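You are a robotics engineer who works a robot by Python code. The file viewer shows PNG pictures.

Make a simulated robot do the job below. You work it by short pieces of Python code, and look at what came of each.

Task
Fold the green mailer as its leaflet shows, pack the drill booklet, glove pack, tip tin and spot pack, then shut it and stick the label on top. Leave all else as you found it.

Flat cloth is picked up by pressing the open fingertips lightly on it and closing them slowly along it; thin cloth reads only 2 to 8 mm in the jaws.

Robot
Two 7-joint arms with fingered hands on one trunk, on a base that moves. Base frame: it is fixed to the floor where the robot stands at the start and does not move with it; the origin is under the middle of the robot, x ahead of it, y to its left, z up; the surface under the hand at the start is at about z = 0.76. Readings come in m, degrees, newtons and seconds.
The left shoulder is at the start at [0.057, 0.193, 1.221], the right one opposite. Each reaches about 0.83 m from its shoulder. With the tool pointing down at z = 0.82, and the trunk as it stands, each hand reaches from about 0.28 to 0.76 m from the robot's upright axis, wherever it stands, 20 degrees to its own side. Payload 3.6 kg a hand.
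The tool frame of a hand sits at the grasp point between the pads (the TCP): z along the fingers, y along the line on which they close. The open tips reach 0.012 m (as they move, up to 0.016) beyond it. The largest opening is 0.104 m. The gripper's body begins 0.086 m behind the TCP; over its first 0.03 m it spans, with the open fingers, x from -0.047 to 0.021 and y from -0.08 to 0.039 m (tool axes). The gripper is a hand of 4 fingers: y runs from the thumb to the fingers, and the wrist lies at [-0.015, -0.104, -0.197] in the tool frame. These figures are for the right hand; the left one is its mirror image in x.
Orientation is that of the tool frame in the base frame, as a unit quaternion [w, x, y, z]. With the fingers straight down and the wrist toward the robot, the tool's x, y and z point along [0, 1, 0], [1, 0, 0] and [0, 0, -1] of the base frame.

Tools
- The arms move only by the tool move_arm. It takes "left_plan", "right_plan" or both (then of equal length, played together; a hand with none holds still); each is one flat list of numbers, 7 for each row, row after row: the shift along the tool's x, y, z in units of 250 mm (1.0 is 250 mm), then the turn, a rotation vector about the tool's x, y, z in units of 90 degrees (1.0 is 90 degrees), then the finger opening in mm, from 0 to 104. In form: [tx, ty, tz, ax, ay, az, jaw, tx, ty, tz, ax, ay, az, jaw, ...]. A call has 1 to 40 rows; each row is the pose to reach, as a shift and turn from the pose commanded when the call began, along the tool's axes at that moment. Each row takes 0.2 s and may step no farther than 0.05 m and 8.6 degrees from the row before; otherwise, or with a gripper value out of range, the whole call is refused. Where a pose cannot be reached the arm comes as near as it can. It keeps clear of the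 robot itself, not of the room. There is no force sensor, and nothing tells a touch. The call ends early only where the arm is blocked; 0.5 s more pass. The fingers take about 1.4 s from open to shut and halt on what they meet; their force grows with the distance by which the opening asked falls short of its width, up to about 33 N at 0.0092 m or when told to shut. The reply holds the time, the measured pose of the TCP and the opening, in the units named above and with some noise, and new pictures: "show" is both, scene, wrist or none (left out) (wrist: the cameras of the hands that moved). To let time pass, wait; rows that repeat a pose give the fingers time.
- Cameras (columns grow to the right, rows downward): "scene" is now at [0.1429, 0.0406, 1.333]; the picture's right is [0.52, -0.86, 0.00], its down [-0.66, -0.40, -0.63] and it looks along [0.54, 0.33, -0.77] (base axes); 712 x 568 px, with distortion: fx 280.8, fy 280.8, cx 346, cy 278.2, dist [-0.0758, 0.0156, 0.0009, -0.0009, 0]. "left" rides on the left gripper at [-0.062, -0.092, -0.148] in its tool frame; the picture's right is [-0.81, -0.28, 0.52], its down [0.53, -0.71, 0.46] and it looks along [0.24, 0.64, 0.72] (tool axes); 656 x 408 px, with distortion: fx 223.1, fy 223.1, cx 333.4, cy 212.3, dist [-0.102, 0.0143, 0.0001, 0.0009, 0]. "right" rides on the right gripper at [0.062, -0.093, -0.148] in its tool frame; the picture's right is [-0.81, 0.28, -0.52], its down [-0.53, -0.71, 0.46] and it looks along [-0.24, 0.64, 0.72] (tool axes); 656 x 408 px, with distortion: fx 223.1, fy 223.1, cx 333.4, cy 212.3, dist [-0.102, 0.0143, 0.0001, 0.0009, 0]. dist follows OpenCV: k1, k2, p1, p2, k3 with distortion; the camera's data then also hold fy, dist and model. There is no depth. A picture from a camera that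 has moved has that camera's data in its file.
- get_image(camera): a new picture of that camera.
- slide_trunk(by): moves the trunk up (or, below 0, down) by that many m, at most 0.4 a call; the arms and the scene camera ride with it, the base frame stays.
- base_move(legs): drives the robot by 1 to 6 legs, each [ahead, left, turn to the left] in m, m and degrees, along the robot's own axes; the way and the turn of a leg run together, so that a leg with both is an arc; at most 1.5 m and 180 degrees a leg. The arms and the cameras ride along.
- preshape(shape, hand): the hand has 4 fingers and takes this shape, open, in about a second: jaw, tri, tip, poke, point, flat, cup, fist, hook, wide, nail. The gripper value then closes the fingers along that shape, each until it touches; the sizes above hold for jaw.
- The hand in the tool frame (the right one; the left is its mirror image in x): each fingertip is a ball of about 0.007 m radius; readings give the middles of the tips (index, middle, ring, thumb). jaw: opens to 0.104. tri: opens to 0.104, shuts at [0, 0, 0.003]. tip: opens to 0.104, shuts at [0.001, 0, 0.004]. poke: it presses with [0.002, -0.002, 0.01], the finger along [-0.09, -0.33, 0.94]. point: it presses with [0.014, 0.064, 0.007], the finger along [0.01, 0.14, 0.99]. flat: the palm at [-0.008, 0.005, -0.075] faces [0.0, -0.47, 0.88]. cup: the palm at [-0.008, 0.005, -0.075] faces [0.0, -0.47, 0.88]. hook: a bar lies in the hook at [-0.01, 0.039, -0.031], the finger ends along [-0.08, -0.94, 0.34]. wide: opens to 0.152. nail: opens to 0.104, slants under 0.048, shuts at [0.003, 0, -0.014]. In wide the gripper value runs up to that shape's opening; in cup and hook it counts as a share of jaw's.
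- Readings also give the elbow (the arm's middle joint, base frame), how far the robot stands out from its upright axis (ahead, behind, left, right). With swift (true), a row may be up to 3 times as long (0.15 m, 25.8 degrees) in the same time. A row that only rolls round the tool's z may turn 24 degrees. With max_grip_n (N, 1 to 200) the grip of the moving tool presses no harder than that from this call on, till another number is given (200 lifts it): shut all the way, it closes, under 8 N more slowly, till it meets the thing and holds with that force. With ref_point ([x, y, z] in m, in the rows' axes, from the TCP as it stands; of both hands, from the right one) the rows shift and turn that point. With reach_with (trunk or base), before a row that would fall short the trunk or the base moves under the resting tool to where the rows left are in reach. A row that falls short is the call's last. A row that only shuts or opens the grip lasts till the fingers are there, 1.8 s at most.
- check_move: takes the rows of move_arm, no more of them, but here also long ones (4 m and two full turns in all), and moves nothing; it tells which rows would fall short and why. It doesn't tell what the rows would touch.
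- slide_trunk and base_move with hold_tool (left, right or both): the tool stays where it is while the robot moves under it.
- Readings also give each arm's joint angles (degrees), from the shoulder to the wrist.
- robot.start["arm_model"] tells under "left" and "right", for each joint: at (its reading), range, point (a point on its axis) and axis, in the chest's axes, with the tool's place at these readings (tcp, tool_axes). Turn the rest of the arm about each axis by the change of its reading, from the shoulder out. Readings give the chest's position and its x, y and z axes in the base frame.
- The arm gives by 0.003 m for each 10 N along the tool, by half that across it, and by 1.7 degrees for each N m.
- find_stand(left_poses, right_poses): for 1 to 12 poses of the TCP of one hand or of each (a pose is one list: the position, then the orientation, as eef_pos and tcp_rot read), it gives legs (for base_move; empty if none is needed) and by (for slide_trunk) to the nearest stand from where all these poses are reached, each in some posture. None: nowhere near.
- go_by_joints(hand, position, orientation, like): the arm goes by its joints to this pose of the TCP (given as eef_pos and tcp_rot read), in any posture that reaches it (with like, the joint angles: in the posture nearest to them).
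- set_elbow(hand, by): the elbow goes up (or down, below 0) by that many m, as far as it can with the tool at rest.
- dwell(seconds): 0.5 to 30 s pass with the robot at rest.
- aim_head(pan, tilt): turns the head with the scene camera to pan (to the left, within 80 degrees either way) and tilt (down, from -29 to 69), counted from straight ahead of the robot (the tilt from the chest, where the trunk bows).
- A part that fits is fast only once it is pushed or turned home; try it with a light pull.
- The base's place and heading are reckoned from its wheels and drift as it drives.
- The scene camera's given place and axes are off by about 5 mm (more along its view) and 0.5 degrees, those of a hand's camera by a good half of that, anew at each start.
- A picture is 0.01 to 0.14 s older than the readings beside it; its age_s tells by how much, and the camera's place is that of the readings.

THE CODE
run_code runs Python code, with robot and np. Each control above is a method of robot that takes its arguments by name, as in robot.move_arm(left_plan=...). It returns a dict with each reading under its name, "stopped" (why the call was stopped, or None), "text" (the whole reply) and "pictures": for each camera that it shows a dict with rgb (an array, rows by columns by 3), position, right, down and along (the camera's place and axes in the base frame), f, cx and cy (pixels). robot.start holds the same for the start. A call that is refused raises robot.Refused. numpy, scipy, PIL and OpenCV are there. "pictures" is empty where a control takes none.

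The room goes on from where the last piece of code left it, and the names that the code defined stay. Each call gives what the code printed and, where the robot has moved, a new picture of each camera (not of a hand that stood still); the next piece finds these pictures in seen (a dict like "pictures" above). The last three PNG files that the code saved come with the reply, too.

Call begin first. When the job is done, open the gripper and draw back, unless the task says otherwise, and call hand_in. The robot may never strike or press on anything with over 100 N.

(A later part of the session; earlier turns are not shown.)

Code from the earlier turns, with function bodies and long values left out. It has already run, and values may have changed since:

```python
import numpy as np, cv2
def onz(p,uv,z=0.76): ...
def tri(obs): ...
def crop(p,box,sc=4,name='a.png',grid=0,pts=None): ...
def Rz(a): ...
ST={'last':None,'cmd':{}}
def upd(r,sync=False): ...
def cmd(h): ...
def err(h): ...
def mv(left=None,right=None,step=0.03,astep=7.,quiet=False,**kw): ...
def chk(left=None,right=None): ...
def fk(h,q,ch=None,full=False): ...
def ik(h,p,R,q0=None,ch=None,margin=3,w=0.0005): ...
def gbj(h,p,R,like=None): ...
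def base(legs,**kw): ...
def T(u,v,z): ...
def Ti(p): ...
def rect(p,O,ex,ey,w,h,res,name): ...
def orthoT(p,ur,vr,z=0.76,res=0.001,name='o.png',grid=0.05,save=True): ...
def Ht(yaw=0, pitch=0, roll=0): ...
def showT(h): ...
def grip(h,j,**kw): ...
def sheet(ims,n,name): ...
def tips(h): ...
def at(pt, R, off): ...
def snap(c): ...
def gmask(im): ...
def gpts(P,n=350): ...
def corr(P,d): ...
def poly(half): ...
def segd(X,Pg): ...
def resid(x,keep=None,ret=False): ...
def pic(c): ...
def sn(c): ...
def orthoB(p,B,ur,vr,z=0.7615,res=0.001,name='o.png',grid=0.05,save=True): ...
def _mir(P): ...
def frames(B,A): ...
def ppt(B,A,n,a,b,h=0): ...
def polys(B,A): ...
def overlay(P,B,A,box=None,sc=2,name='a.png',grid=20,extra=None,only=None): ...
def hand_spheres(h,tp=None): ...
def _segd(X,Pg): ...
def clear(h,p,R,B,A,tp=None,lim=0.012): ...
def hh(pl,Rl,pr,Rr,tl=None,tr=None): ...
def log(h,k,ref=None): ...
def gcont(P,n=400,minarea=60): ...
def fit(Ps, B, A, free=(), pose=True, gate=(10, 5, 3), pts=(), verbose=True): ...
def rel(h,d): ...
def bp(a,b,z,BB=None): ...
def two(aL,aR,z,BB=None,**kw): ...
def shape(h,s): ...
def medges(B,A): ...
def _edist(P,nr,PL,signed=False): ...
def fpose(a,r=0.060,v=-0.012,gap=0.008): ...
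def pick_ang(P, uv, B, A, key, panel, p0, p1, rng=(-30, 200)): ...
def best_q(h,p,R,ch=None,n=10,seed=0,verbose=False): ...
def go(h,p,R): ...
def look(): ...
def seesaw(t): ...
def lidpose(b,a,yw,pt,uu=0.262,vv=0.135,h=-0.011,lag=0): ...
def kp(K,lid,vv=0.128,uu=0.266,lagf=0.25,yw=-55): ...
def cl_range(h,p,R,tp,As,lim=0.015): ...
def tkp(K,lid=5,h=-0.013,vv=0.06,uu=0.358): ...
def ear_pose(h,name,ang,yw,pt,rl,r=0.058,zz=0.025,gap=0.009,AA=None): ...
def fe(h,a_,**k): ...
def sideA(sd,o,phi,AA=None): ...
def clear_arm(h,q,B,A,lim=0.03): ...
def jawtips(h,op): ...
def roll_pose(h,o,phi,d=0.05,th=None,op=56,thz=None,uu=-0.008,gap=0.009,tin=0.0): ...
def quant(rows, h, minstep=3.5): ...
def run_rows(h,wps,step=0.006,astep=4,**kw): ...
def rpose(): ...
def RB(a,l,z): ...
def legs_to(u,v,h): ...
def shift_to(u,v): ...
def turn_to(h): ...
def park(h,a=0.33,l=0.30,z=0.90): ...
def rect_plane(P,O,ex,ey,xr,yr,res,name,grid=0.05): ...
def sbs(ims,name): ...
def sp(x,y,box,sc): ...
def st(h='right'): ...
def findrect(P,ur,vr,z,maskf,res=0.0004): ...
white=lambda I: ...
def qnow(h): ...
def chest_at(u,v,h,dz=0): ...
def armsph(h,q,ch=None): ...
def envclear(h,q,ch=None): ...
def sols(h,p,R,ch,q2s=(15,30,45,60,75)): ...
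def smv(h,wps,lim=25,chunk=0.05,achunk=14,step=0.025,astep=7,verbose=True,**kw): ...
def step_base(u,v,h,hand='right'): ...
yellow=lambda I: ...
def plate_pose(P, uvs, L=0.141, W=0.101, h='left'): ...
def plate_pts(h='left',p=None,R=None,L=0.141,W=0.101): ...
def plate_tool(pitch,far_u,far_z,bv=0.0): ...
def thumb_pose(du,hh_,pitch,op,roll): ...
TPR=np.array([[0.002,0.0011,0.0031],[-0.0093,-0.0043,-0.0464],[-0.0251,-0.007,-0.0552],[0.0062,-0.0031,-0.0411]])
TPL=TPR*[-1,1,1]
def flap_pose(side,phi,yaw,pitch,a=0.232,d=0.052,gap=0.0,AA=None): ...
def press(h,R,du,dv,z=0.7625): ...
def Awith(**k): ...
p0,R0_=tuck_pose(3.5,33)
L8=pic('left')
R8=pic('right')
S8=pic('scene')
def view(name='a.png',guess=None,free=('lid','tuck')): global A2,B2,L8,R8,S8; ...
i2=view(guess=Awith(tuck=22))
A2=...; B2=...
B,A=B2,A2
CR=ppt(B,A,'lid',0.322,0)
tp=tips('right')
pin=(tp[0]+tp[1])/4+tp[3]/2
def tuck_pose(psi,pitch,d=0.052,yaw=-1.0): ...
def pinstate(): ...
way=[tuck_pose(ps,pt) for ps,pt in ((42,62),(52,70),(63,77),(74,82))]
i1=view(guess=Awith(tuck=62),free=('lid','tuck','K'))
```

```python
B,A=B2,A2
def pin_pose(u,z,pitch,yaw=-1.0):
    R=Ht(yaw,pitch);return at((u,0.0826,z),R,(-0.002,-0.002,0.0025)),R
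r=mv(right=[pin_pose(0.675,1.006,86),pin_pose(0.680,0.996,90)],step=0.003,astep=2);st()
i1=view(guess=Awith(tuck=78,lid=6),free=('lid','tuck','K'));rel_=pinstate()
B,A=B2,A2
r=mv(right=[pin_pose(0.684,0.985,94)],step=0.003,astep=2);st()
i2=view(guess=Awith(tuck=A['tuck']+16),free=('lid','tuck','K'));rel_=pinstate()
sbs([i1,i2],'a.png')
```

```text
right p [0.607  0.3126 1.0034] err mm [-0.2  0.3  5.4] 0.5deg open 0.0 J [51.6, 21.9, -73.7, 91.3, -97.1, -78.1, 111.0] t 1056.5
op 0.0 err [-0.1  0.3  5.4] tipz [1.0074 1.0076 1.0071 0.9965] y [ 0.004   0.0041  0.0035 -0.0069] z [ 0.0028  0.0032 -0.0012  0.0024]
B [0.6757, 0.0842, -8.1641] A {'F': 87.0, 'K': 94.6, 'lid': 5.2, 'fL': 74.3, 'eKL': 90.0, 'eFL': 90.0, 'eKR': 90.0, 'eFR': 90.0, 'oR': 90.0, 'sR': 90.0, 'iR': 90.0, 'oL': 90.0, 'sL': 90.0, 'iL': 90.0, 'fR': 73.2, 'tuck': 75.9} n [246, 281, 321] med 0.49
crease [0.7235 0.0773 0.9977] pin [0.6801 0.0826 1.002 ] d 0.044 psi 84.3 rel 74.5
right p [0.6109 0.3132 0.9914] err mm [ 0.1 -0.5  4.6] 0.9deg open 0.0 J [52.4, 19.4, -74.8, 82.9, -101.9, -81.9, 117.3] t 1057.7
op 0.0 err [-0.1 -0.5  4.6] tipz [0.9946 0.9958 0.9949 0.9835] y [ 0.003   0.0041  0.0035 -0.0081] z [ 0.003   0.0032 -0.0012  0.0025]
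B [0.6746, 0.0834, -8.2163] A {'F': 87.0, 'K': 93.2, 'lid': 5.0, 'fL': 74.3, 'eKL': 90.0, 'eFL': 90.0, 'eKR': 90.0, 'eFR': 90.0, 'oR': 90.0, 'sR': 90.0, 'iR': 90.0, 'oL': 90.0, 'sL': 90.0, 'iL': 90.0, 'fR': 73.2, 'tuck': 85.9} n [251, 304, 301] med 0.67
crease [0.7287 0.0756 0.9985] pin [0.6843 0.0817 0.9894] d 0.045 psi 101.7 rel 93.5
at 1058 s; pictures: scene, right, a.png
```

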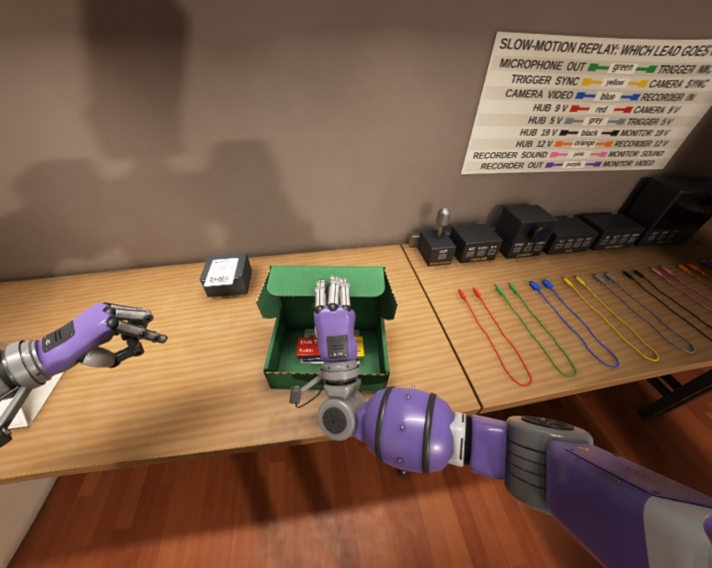

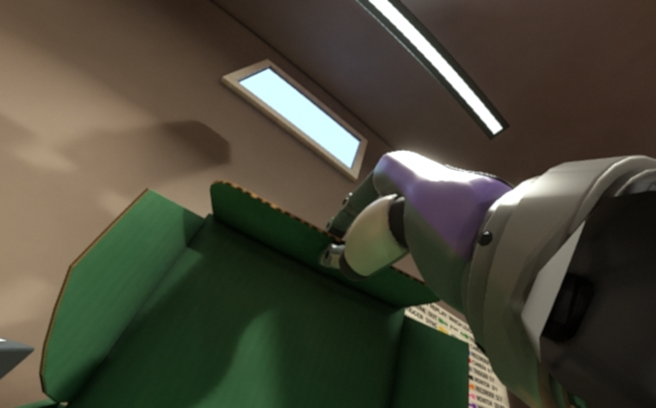

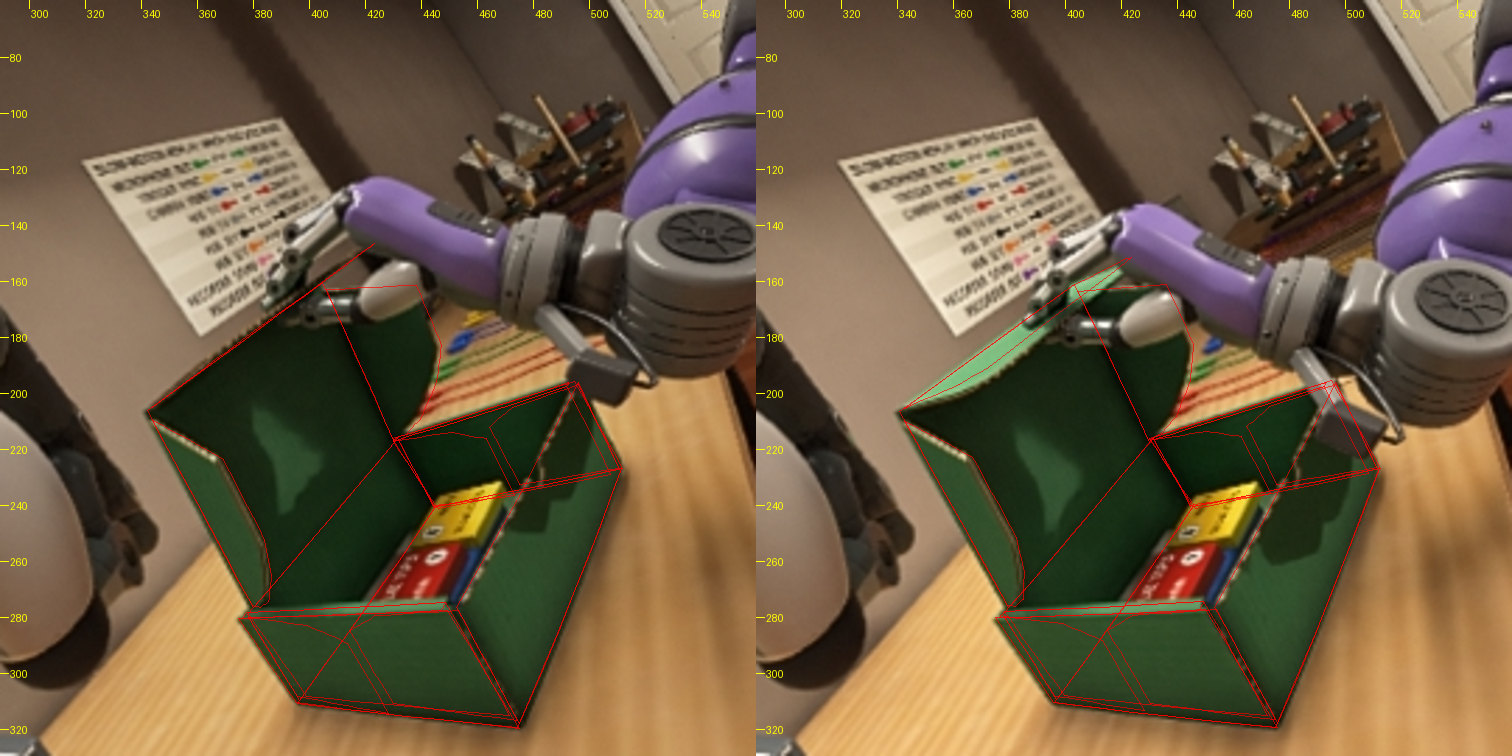

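```python
B,A=B2,A2
r=mv(right=[pin_pose(0.686,0.977,96)],step=0.003,astep=2);st()
i1=view(guess=Awith(tuck=103),free=('lid','K'));rel_=pinstate()
r=mv(right=[pin_pose(0.684,0.997,88),pin_pose(0.686,1.012,78)],step=0.004,astep=3);st()
grip('right',45)
p,R,_=cmd('right')
r=mv(right=[(p-R[:,2]*0.075,R,None)],step=0.012)
r=mv(right=[(T(0.58,-0.16,0.95),Ht(25,45),None)],step=0.03)
i2=view(guess=Awith(tuck=66,K=87,lid=8),free=('lid','tuck','K','fL','fR'))
sbs([i1,i2],'a.png')
```

```text
right p [0.6131 0.3135 0.9841] err mm [ 0.5 -0.8  5.4] 1.1deg open 0.0 J [52.8, 17.9, -75.3, 78.1, -104.2, -84.2, 120.4] t 1058.6
op 0.0 err [ 0.2 -0.9  5.4] tipz [0.9874 0.9888 0.9882 0.9764] y [ 0.003   0.0044  0.0041 -0.0081] z [ 0.003   0.0024 -0.001   0.0025]
B [0.6746, 0.0835, -8.5281] A {'F': 87.0, 'K': 93.3, 'lid': 4.7, 'fL': 74.3, 'eKL': 90.0, 'eFL': 90.0, 'eKR': 90.0, 'eFR': 90.0, 'oR': 90.0, 'sR': 90.0, 'iR': 90.0, 'oL': 90.0, 'sL': 90.0, 'iL': 90.0, 'fR': 73.2, 'tuck': 103.0} n [249, 293, 254] med 0.65
crease [0.729  0.0753 0.9986] pin [0.6863 0.0817 0.9822] d 0.046 psi 110.9 rel 102.9
right p [0.6133 0.3149 1.0172] err mm [0.  0.4 2.7] 0.2deg open 0.0 J [51.5, 24.1, -69.9, 103.8, -80.7, -71.8, 97.2] t 1061.1
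op 0.0 err [0.2 0.3 2.7] tipz [1.0195 1.0193 1.0212 1.0088] y [ 0.003   0.0024  0.0039 -0.0081] z [ 0.003   0.0011 -0.0011  0.0025]
right p [0.5442 0.2904 1.0318] err mm [ 0.3 -0.1  1.7] 0.3deg open 0.0446 J [45.1, 26.8, -73.0, 117.3, -84.8, -76.8, 88.5] t 1064.6
right p [0.6015 0.0483 0.9518] err mm [ 1.8 -0.8  1.8] 0.4deg open 0.0448 J [41.3, 90.5, -66.5, 124.3, -83.4, -35.6, 150.9] t 1066.7
B [0.6704, 0.0871, -8.2164] A {'F': 87.0, 'K': 91.7, 'lid': 1.9, 'fL': 76.2, 'eKL': 90.0, 'eFL': 90.0, 'eKR': 90.0, 'eFR': 90.0, 'oR': 90.0, 'sR': 90.0, 'iR': 90.0, 'oL': 90.0, 'sL': 90.0, 'iL': 90.0, 'fR': 74.3, 'tuck': 68.1} n [297, 309, 328] med 0.5
at 1067 s; pictures: scene, right, a.png
```

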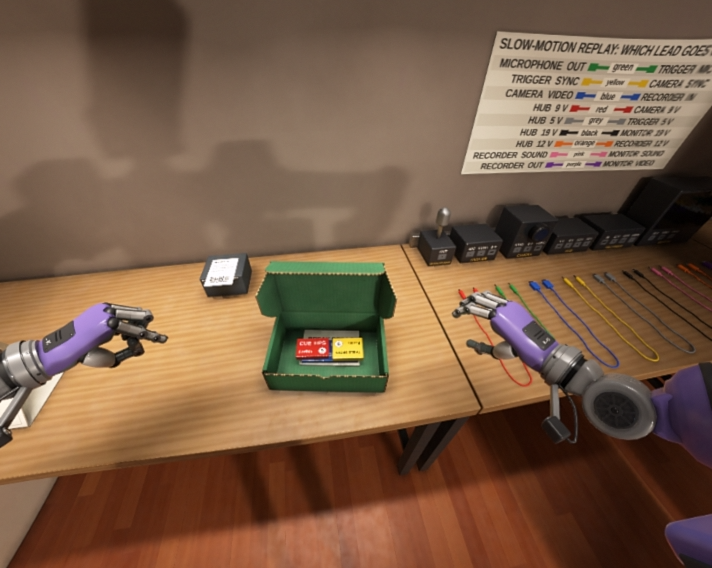

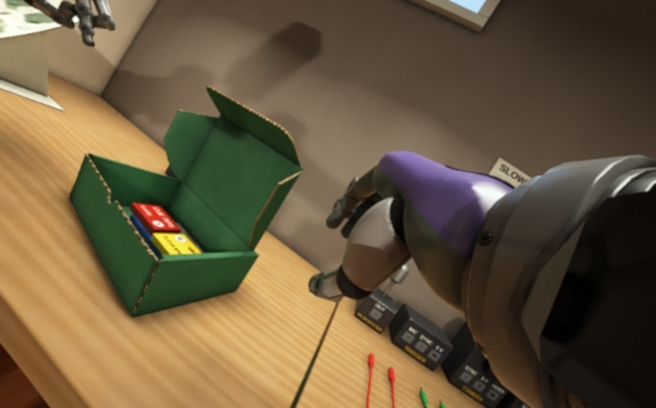

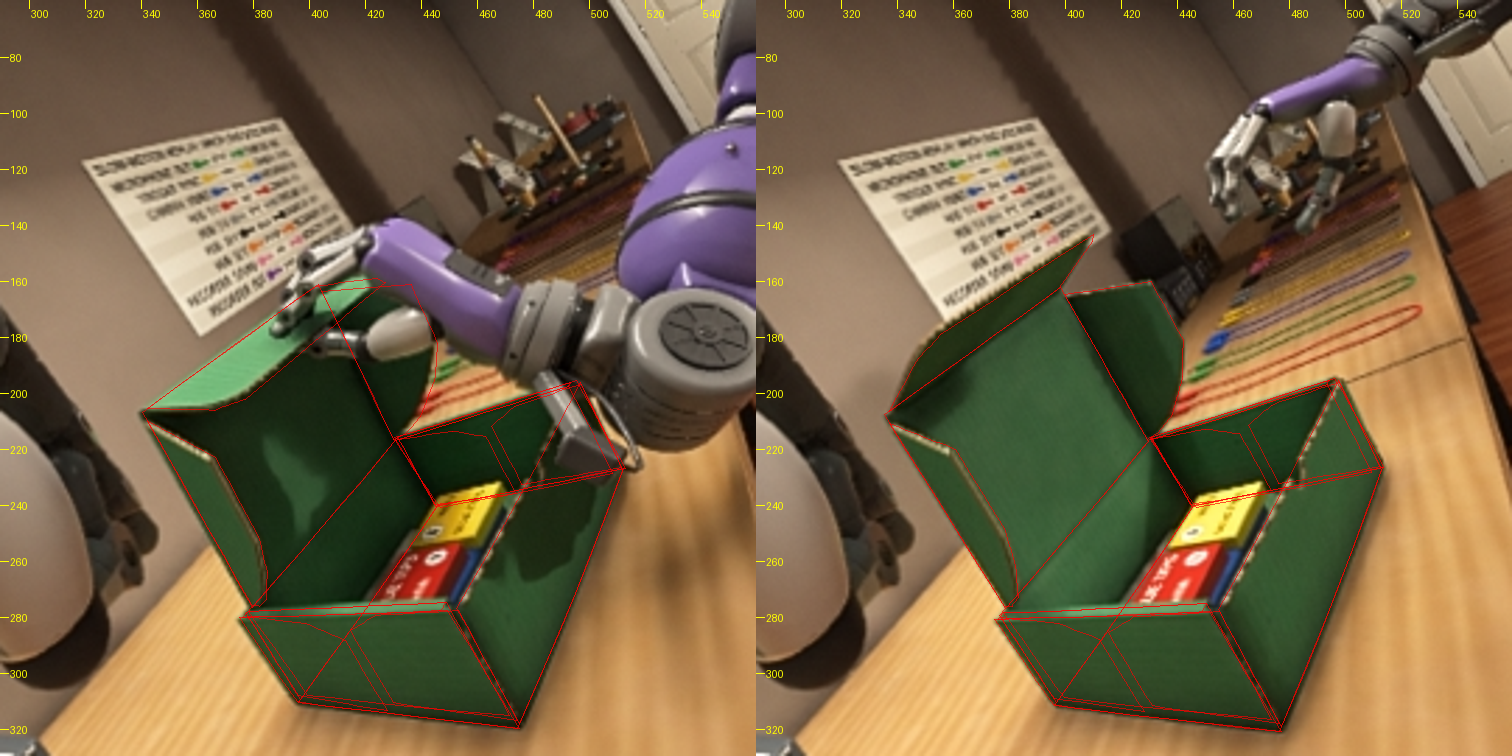

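```python
B,A=B2,A2
shape('right','poke')
r=go('right',T(0.53,-0.20,0.88),Ht(20,50));print(Ti(np.array(ST['last']['right_elbow'])))
r=mv(left=[(T(0.53,0.36,0.88),Ht(-20,50),None)],step=0.03);print(Ti(np.array(ST['last']['left_elbow'])))
RpL=Ht(-18,48);RpR=Ht(18,48)
def push2(u,v,yaw=0,z=0.80,half=0.095):
    d=Rz(yaw)@np.array([0,half,0])
    return [(at((u+d[0],v+d[1],z),RpL,TPL[0]),RpL,None)],[(at((u-d[0],v-d[1],z),RpR,TPR[0]),RpR,None)]
fw=bp(-0.0835,0,0.8,B);print(fw)
l,r_=push2(fw[0]-0.03,fw[1],B[2])
print(hh(l[0][0],RpL,r_[0][0],RpR,TPL,TPR),clear('left',l[0][0],RpL,B,A,TPL,lim=0.035),clear('right',r_[0][0],RpR,B,A,TPR,lim=0.035))
print(chk(left=l,right=r_))
r=mv(left=l,right=r_,step=0.02)
print(clear_arm('left',qnow('left'),B,A,0.05),clear_arm('right',qnow('right'),B,A,0.05))
```

```text
right p [ 0.567  -0.0056  0.8798] err mm [ 0.5  0.1 -0.2] 0.3deg open 0.0 J [-20.8, 39.4, 14.0, 113.0, -7.6, 19.8, 45.0] t 1071.6
[ 0.0618 -0.2969  1.0355]
left p [0.3732 0.5219 0.8782] err mm [-0.8  1.7 -1.8] 0.3deg open 0.0 J [-16.5, 38.4, 5.9, 117.0, -5.2, 13.7, 38.0] t 1073.5
[0.0592 0.4891 1.0187]
[0.5878 0.099  0.8   ]
(134, 'cam', 'cam') {'f0-F': 20, 'f1p-F': 34, 'f2p-F': 32, 'f2-F': 34, 'f0-eFL': 34, 'f2p-eFL': 33, 'f2-eFL': 35, 'f2p-oL': 34, 'f0-table': 34} {'f0-F': 20, 'f1p-F': 30, 'f1-F': 32, 'f2p-F': 25, 'f2-F': 27, 'f0-eFR': 28, 'f1p-eFR': 31, 'f1-eFR': 33, 'f2p-eFR': 26, 'f2-eFR': 28, 'f0-oR': 31, 'f1p-oR': 33, 'f1-oR': 35, 'f2p-oR': 27, 'f2-oR': 29, 'f2p-sR': 30, 'f2-sR': 32, 'f0-iR': 32, 'f2p-iR': 32, 'f2-iR': 34, 'f0-table': 34}
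every row is in reach
left fingertips at the last pose, as now bent (base frame): [[0.469, 0.378, 0.798], [0.43, 0.388, 0.83], [0.42, 0.404, 0.832], [0.434, 0.373, 0.825]]
right fingertips at the last pose, as now bent (base frame): [[0.499, 0.186, 0.794], [0.484, 0.158, 0.83], [0.488, 0.14, 0.833], [0.48, 0.187, 0.834]]
left p [0.4661 0.3789 0.7983] err mm [-1.  -0.6 -3. ] 0.4deg open 0.0 J [-0.3, 11.9, -14.1, 105.1, -17.3, 5.6, 22.0] t 1076.1
right p [0.5086 0.1878 0.8016] err mm [ 0.4 -0.5  0.3] 0.3deg open 0.0 J [-6.8, 11.1, -10.5, 109.0, -21.5, 7.9, 25.3] t 1076.1
{} {}
at 1076 s; pictures: scene, right, left
```

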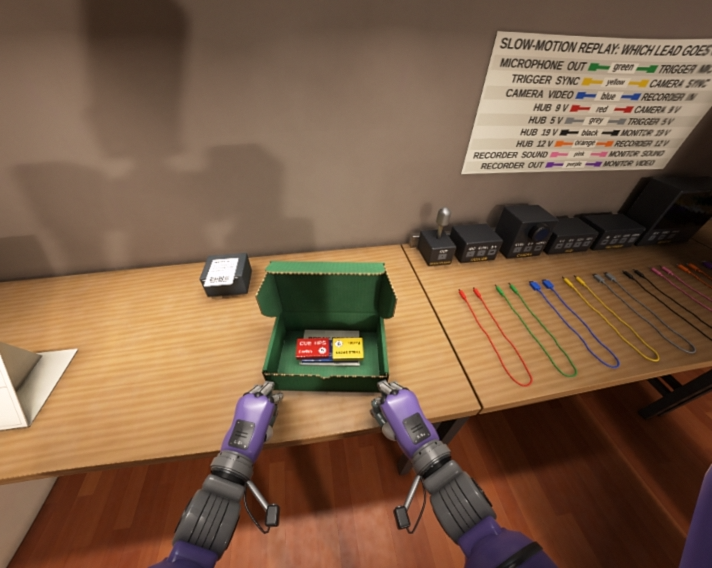

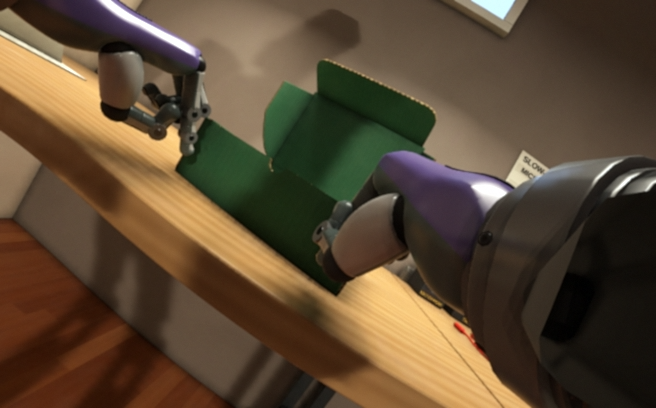

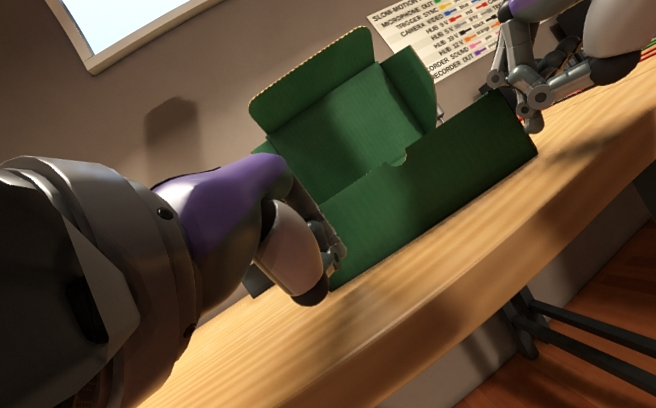

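```python
L=[];R_=[]
for u,v,y in ((fw[0]-0.008,0.099,-8.2),(0.63,0.090,-4),(0.68,0.083,1.3),(0.75,0.084,1.3)):
    l,r_=push2(u,v,y);L+=l;R_+=r_
r=mv(left=L,right=R_,step=0.008)
l,r_=push2(0.73,0.084,1.3);r=mv(left=l,right=r_,step=0.01,quiet=True)
d,_=legs_to(0.33,0.078,0)
r=base([[d[0],d[1],0]],hold_tool='both');print(rpose(),qnow('left'),qnow('right'))
upd(robot.aim_head(pan=0,tilt=40))
S8=pic('scene');L8=pic('left');R8=pic('right')
B2,A2=fit([S8,L8,R8],[0.842,0.085,1.3],A,free=('lid','K','tuck'))
orthoT(S8,(0.70,1.14),(-0.35,0.50),0.7587,0.0006,'c.png')
```

```text
left p [0.6382 0.4294 0.801 ] err mm [ 0.5  2.4 -0.3] 0.2deg open 0.0 J [32.7, 9.4, -20.6, 75.1, -13.1, 3.9, 25.1] t 1082.3
right p [0.7076 0.2449 0.8014] err mm [-1.4  0.2  0.1] 0.3deg open 0.0 J [31.8, 15.2, -19.2, 76.4, -14.5, 5.1, 31.6] t 1082.3
None [0.2811, 0.1819, 21.2] [0.416, 0.26, 0.321, 0.301]
[0.3265 0.0742 1.1   ] [ -6.2  13.6 -12.3 108.8 -14.8   8.   20. ] [ -6.8  10.3 -11.5 109.2 -19.3   7.3  22.1]
B [0.8463, 0.0827, 1.1143] A {'F': 87.0, 'K': 95.7, 'lid': -4.3, 'fL': 76.2, 'eKL': 90.0, 'eFL': 90.0, 'eKR': 90.0, 'eFR': 90.0, 'oR': 90.0, 'sR': 90.0, 'iR': 90.0, 'oL': 90.0, 'sL': 90.0, 'iL': 90.0, 'fR': 74.3, 'tuck': 67.3} n [291, 240, 248] med 0.53
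at 1089 s; pictures: scene, right, left, c.png
```

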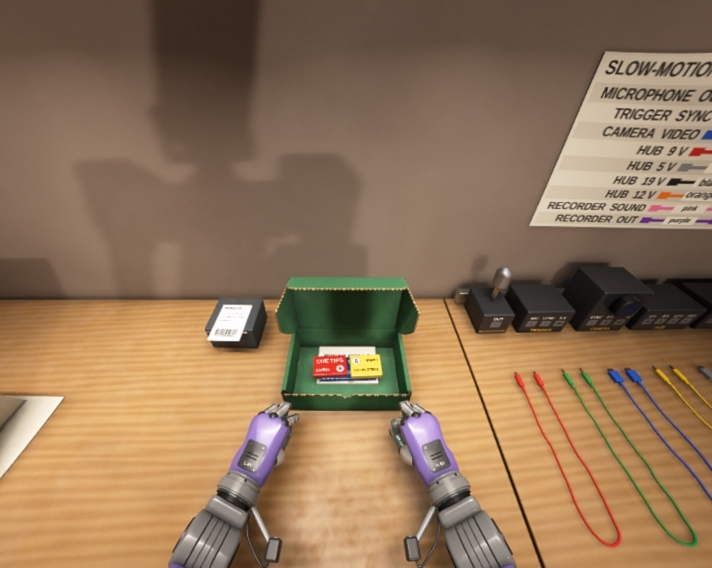

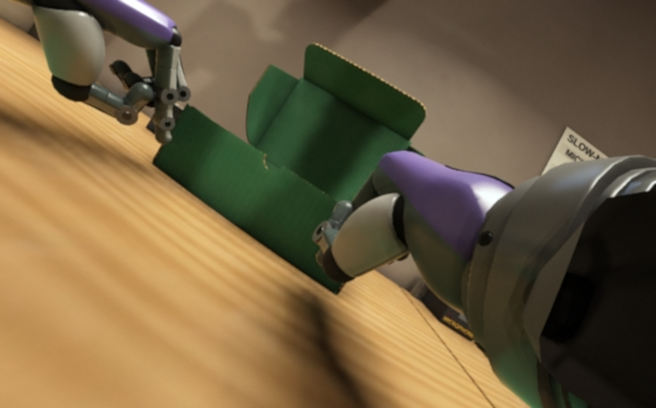

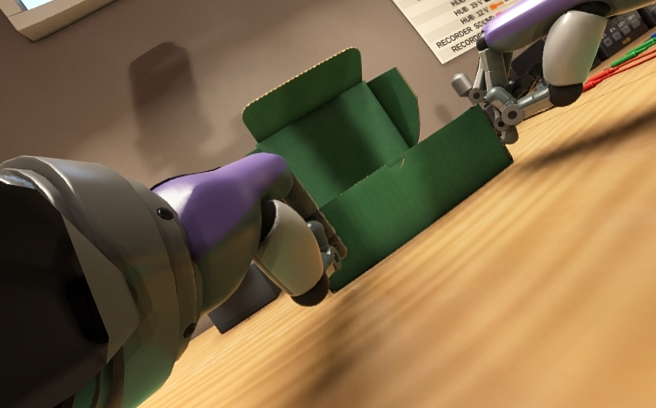

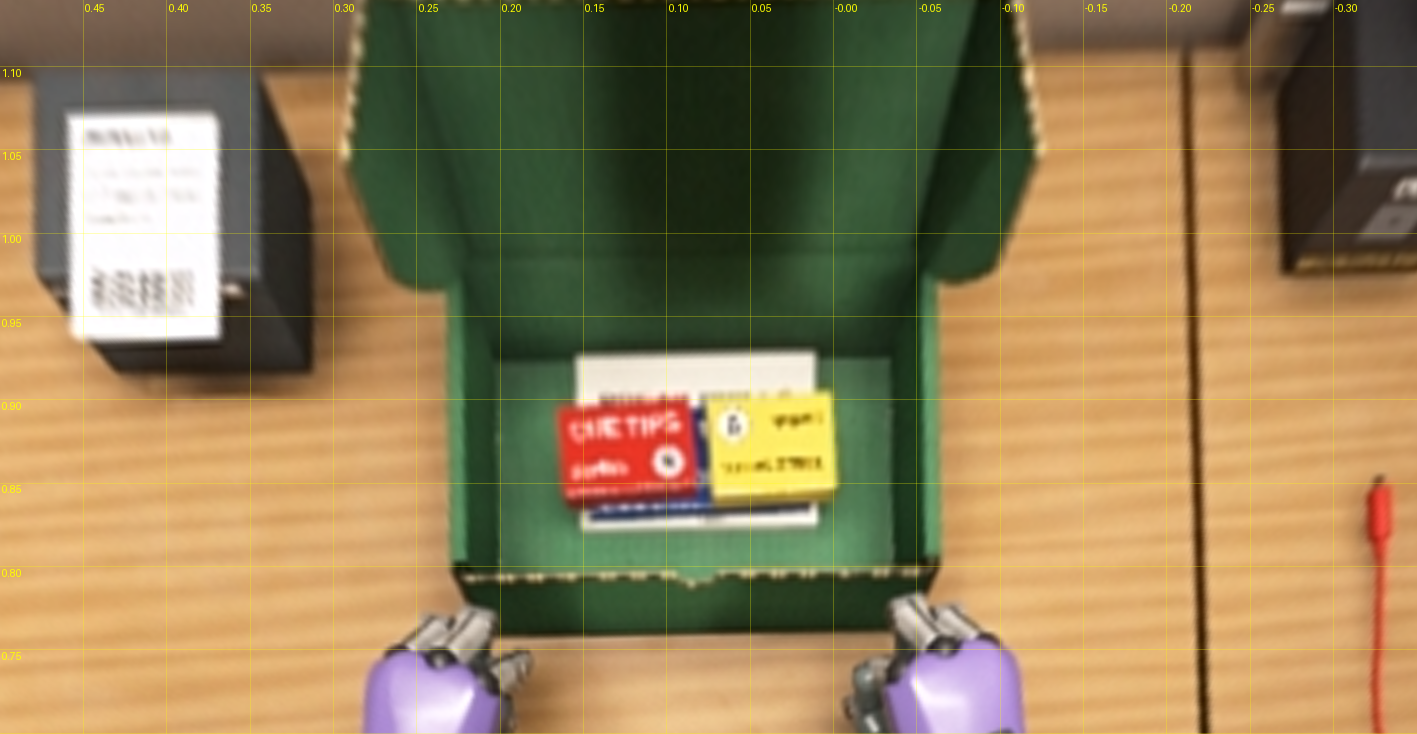

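```python
print(ST['last']['left_fingertips'],ST['last']['right_fingertips'])
l,r_=push2(0.745,0.083,1.3);l2,r2=push2(0.908,0.082,1.3)
r=mv(left=l+l2,right=r_+r2,step=0.008)
for u in (0.913,0.917,0.921,0.925,0.929):
    l,r_=push2(u,0.082,1.3);r=mv(left=l,right=r_,step=0.002,quiet=True)
    eL,eR=Ti(err('left')[0])*1000,Ti(err('right')[0])*1000
    print(u,np.round(eL,1),np.round(eR,1),tips('left')[0][0],tips('right')[0][0],np.array(r['left_fingertips'])[0],np.array(r['right_fingertips'])[0])
    if u-(tips('left')[0][0]+tips('right')[0][0])/2>0.003: break
l,r_=push2(0.88,0.082,1.3);r=mv(left=l,right=r_,step=0.01,quiet=True)
S8=pic('scene');L8=pic('left');R8=pic('right')
B2,A2=fit([S8,L8,R8],[1.018,0.082,1.3],Awith(K=90,lid=3),free=('lid','K','tuck'))
overlay(S8,B2,A2,(270,200,430,350),7,'a.png')
```

```text
[[-0.0018, 0.0005, 0.0036], [0.0085, -0.0044, -0.0465], [0.0249, -0.0065, -0.0554], [-0.0062, -0.0045, -0.0413]] [[0.0042, -0.0106, -0.0019], [-0.0088, -0.0053, -0.047], [-0.0254, -0.0066, -0.0553], [0.0162, 0.0089, -0.0387]]
left p [0.7874 0.4771 0.8005] err mm [ 0.7 -2.3 -0.8] 0.2deg open 0.0 J [27.3, 13.6, -20.1, 82.1, -10.1, 3.3, 24.3] t 1093.8
right p [0.8572 0.2963 0.8022] err mm [-0.8 -0.8  0.9] 0.4deg open 0.0 J [26.0, 11.8, -17.5, 83.0, -14.1, 2.4, 26.3] t 1093.8
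0.913 [ 0.2 -1.5  0.9] [-1.  -0.9  0.1] 0.9110552773042601 0.9025394208661227 [-0.0018  0.0005  0.0036] [ 0.0042 -0.0106 -0.0019]
B [1.0091, 0.0846, 1.0709] A {'F': 87.0, 'K': 95.6, 'lid': -5.4, 'fL': 76.2, 'eKL': 90.0, 'eFL': 90.0, 'eKR': 90.0, 'eFR': 90.0, 'oR': 90.0, 'sR': 90.0, 'iR': 90.0, 'oL': 90.0, 'sL': 90.0, 'iL': 90.0, 'fR': 74.3, 'tuck': 66.8} n [292, 285, 203] med 0.55
at 1097 s; pictures: scene, right, left, a.png
```

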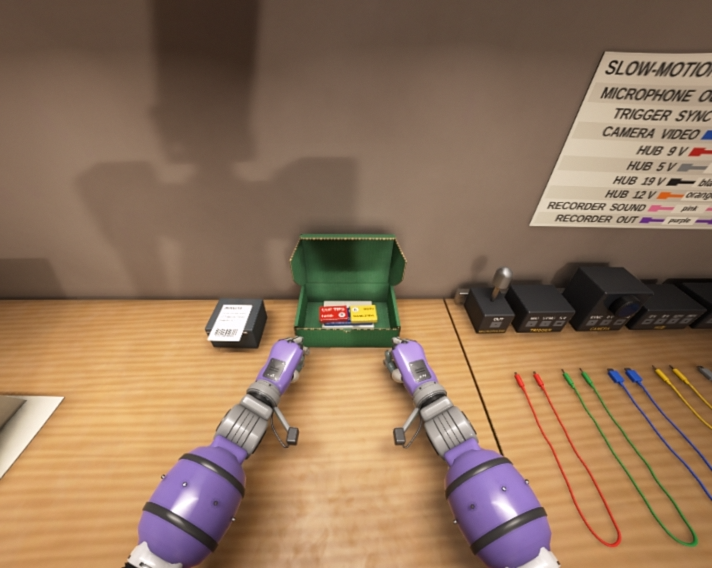

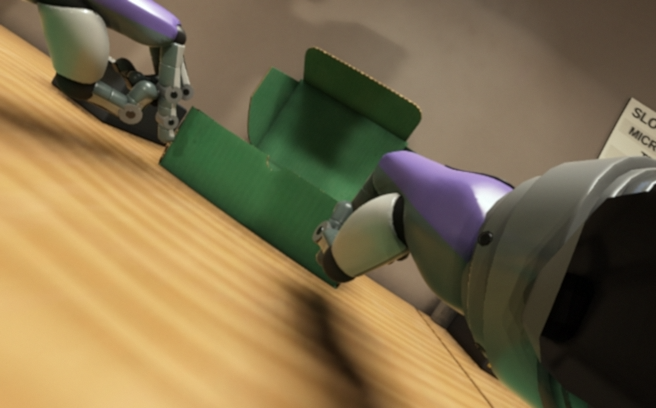

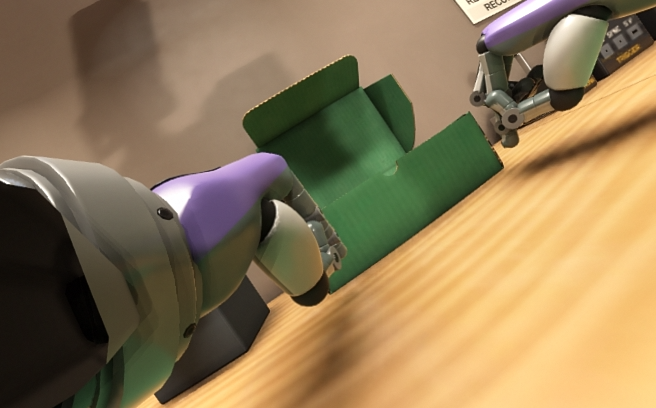

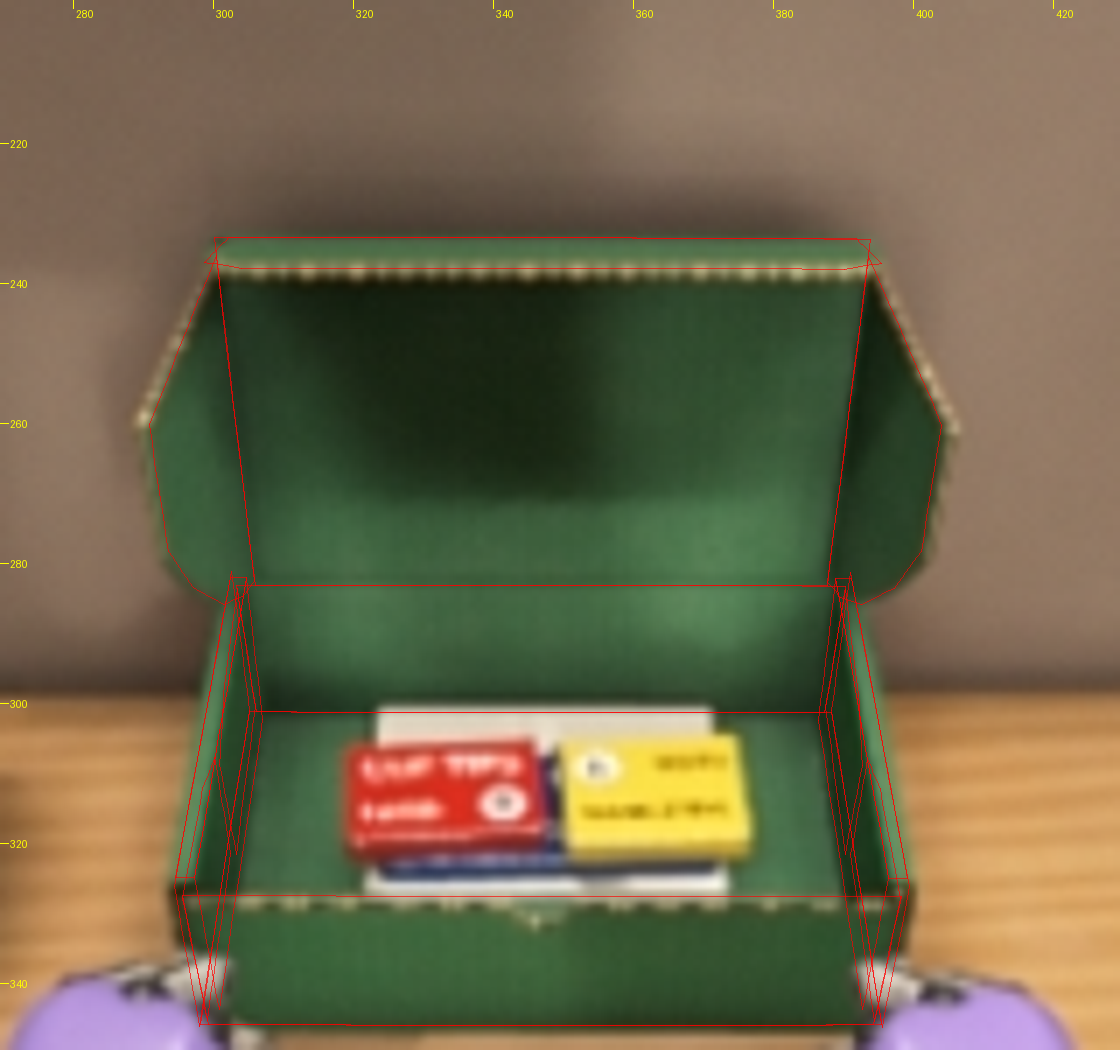

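```python
r=mv(right=[(rel('right',(-0.03,0,0.04)),None,None)],quiet=True)
shape('right','jaw');shape('right','poke');print(ST['last']['right_fingertips'])
l,r_=push2(0.89,0.083,1.3);r=mv(left=l,right=r_,step=0.015,quiet=True)
for u in (0.912,0.917,0.921,0.925,0.929,0.932):
    l,r_=push2(u,0.083,1.3);r=mv(left=l,right=r_,step=0.003,quiet=True)
    eL,eR=Ti(err('left')[0])*1000,Ti(err('right')[0])*1000
    print(u,np.round(eL,1),np.round(eR,1),round(tips('left')[0][0],4),round(tips('right')[0][0],4),np.array(r['left_fingertips'])[0],np.array(r['right_fingertips'])[0])
    if u-(tips('left')[0][0]+tips('right')[0][0])/2>0.0035: break
l,r_=push2(0.87,0.083,1.3);r=mv(left=l,right=r_,step=0.01,quiet=True)
S8=pic('scene');L8=pic('left');R8=pic('right')
B2,A2=fit([S8,L8,R8],[1.018,0.083,1.3],Awith(K=90,lid=3),free=('lid','tuck'))
overlay(S8,B2,A2,(270,200,430,350),7,'a.png')
```

```text
[[0.0024, 0.0016, 0.003], [-0.0087, -0.0041, -0.0468], [-0.0253, -0.0068, -0.0558], [0.0067, -0.0025, -0.0414]]
0.912 [-0.7  0.2  0.8] [-1.7  0.5 -0.7] 0.9091 0.9116 [-0.0018  0.0005  0.0036] [0.0038 0.0004 0.0032]
0.917 [-0.7 -1.   0.8] [-2.5 -0.  -0.3] 0.9141 0.9157 [-0.0018  0.0005  0.0036] [0.0038 0.0004 0.0032]
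0.921 [-1.  -1.4  0.2] [-1.8  0.3  0.4] 0.9179 0.9204 [-0.0018  0.0005  0.0036] [0.0038 0.0004 0.0032]
0.925 [-0.2 -1.7 -0.1] [-0.3  0.1  0. ] 0.9227 0.9259 [-0.0018  0.0005  0.0036] [0.0038 0.0004 0.0032]
0.929 [-1.7 -1.1  1. ] [-1.9  0.1  0.2] 0.9252 0.9284 [-0.0018  0.0005  0.0036] [0.0038 0.0004 0.0032]
0.932 [-0.6 -0.3  0.6] [-2.5  0.4  0.6] 0.9281 0.9307 [-0.0027 -0.0002  0.0029] [0.0038 0.0004 0.0032]
B [1.0244, 0.0844, 1.4338] A {'F': 87.0, 'K': 90.0, 'lid': 3.8, 'fL': 76.2, 'eKL': 90.0, 'eFL': 90.0, 'eKR': 90.0, 'eFR': 90.0, 'oR': 90.0, 'sR': 90.0, 'iR': 90.0, 'oL': 90.0, 'sL': 90.0, 'iL': 90.0, 'fR': 74.3, 'tuck': 66.4} n [303, 303, 204] med 0.89
at 1111 s; pictures: scene, right, left, a.png
```

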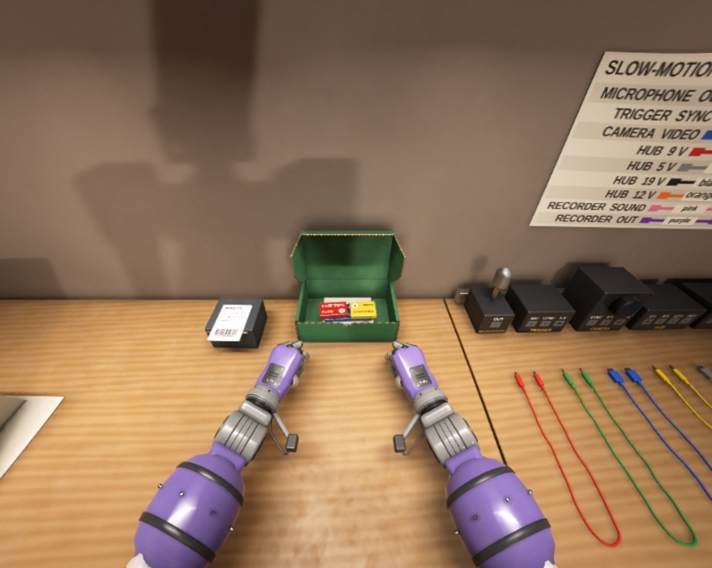

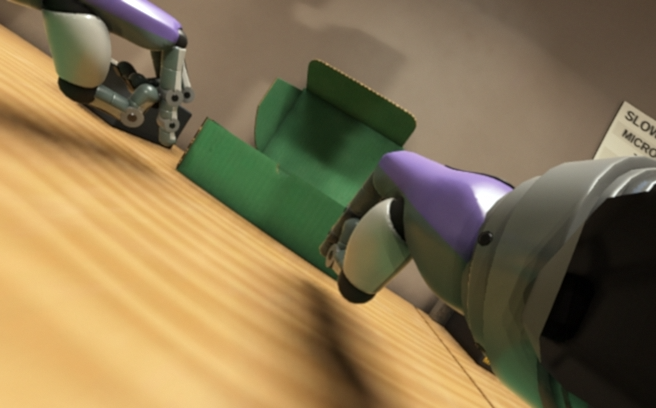

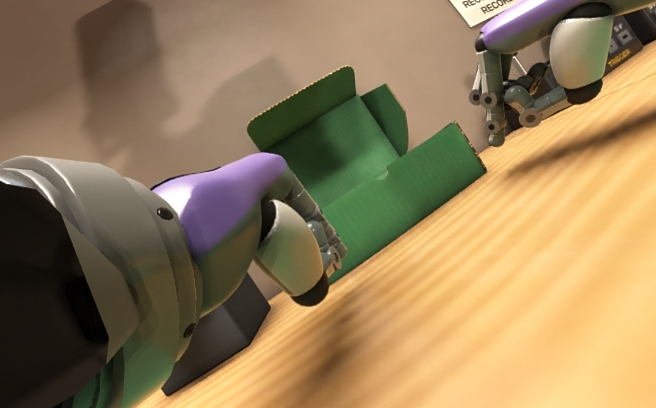

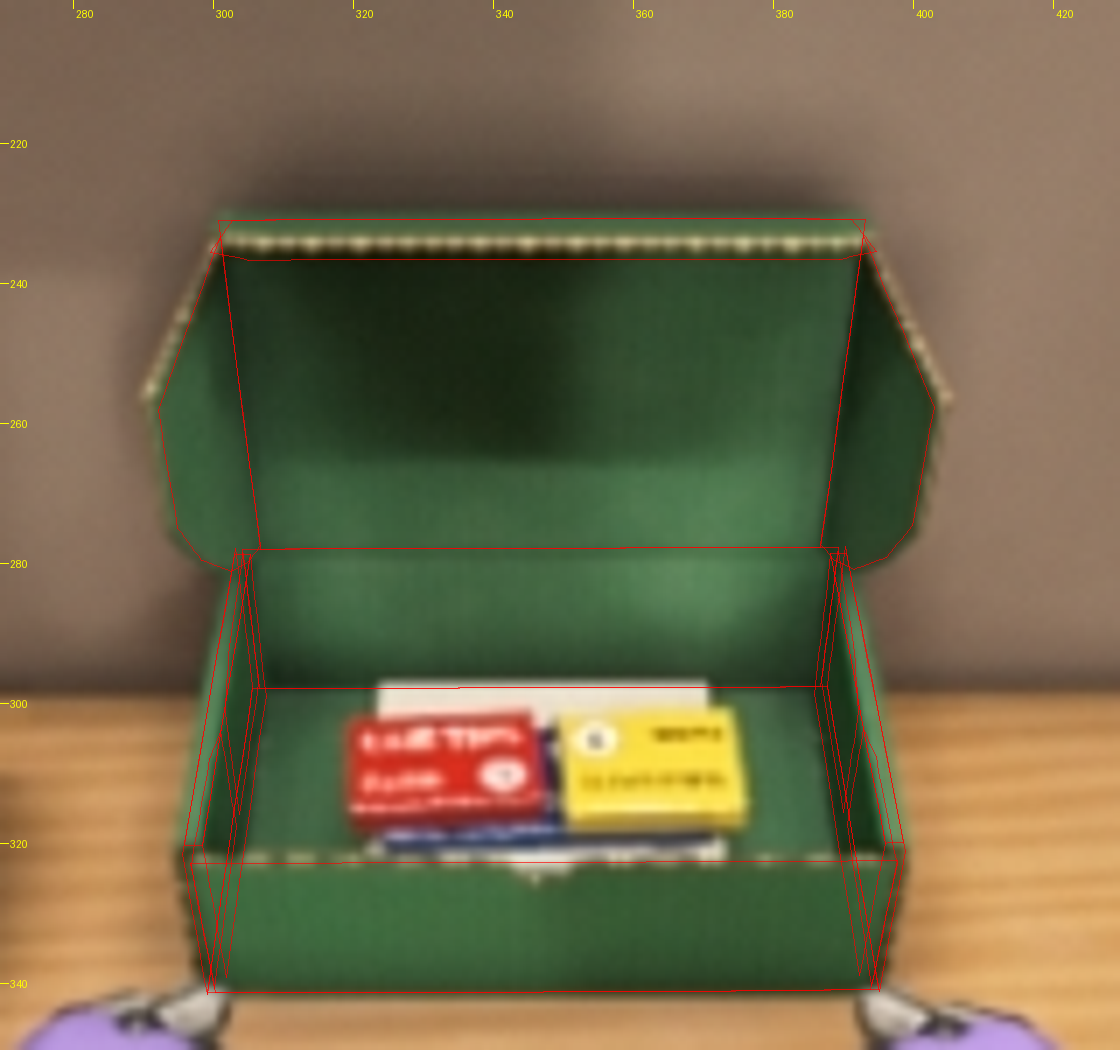

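```python
sbs([crop(S8,(505,200,555,250),10,'a.png',grid=5),crop(R8,(550,135,600,185),10,'a.png',grid=5),crop(L8,(465,0,515,50),10,'a.png',grid=5)],'a.png')
sbs([crop(R8,(380,240,500,360),6,'b.png',grid=10),crop(L8,(380,60,520,190),5.5,'b.png',grid=10)],'b.png')
```

```text
at 1111 s; pictures: a.png, b.png
```

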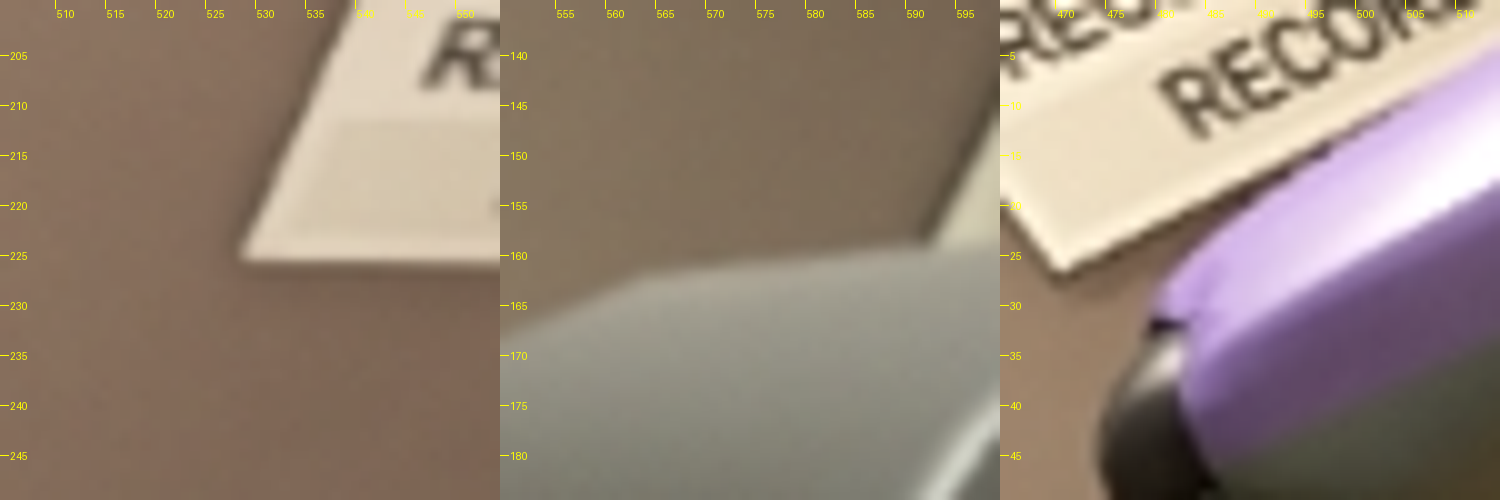

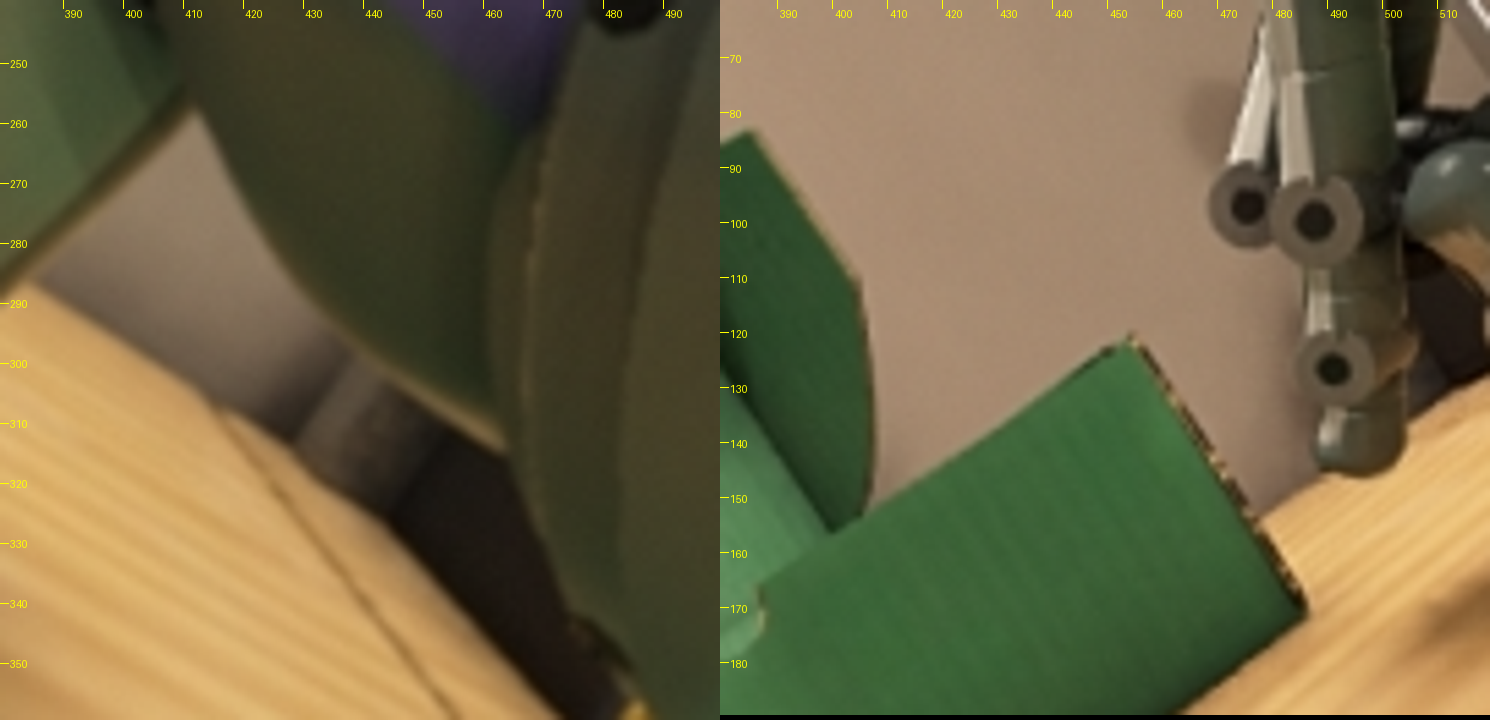

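```python
X,e=tri([(S8,(528.4,225.5)),(L8,(470.5,26.7))]);X=Ti(X);print(X,e,'wall at v=0.083:',X[0]-(0.083-X[1])*np.tan(np.radians(1.4)))
print('table back edge',Ti(onz(S8,[(280,298.3),(420,298.3)],0.7587)))
```

```text
[ 1.1146 -0.3776  1.0155] [0.28044815209477636, 0.3238182493629452] wall at v=0.083: 1.1033634807660737
table back edge [[ 1.1011  0.2906  0.7587]
 [ 1.1098 -0.1387  0.7587]]
at 1111 s; pictures: none, as the robot has not moved
```

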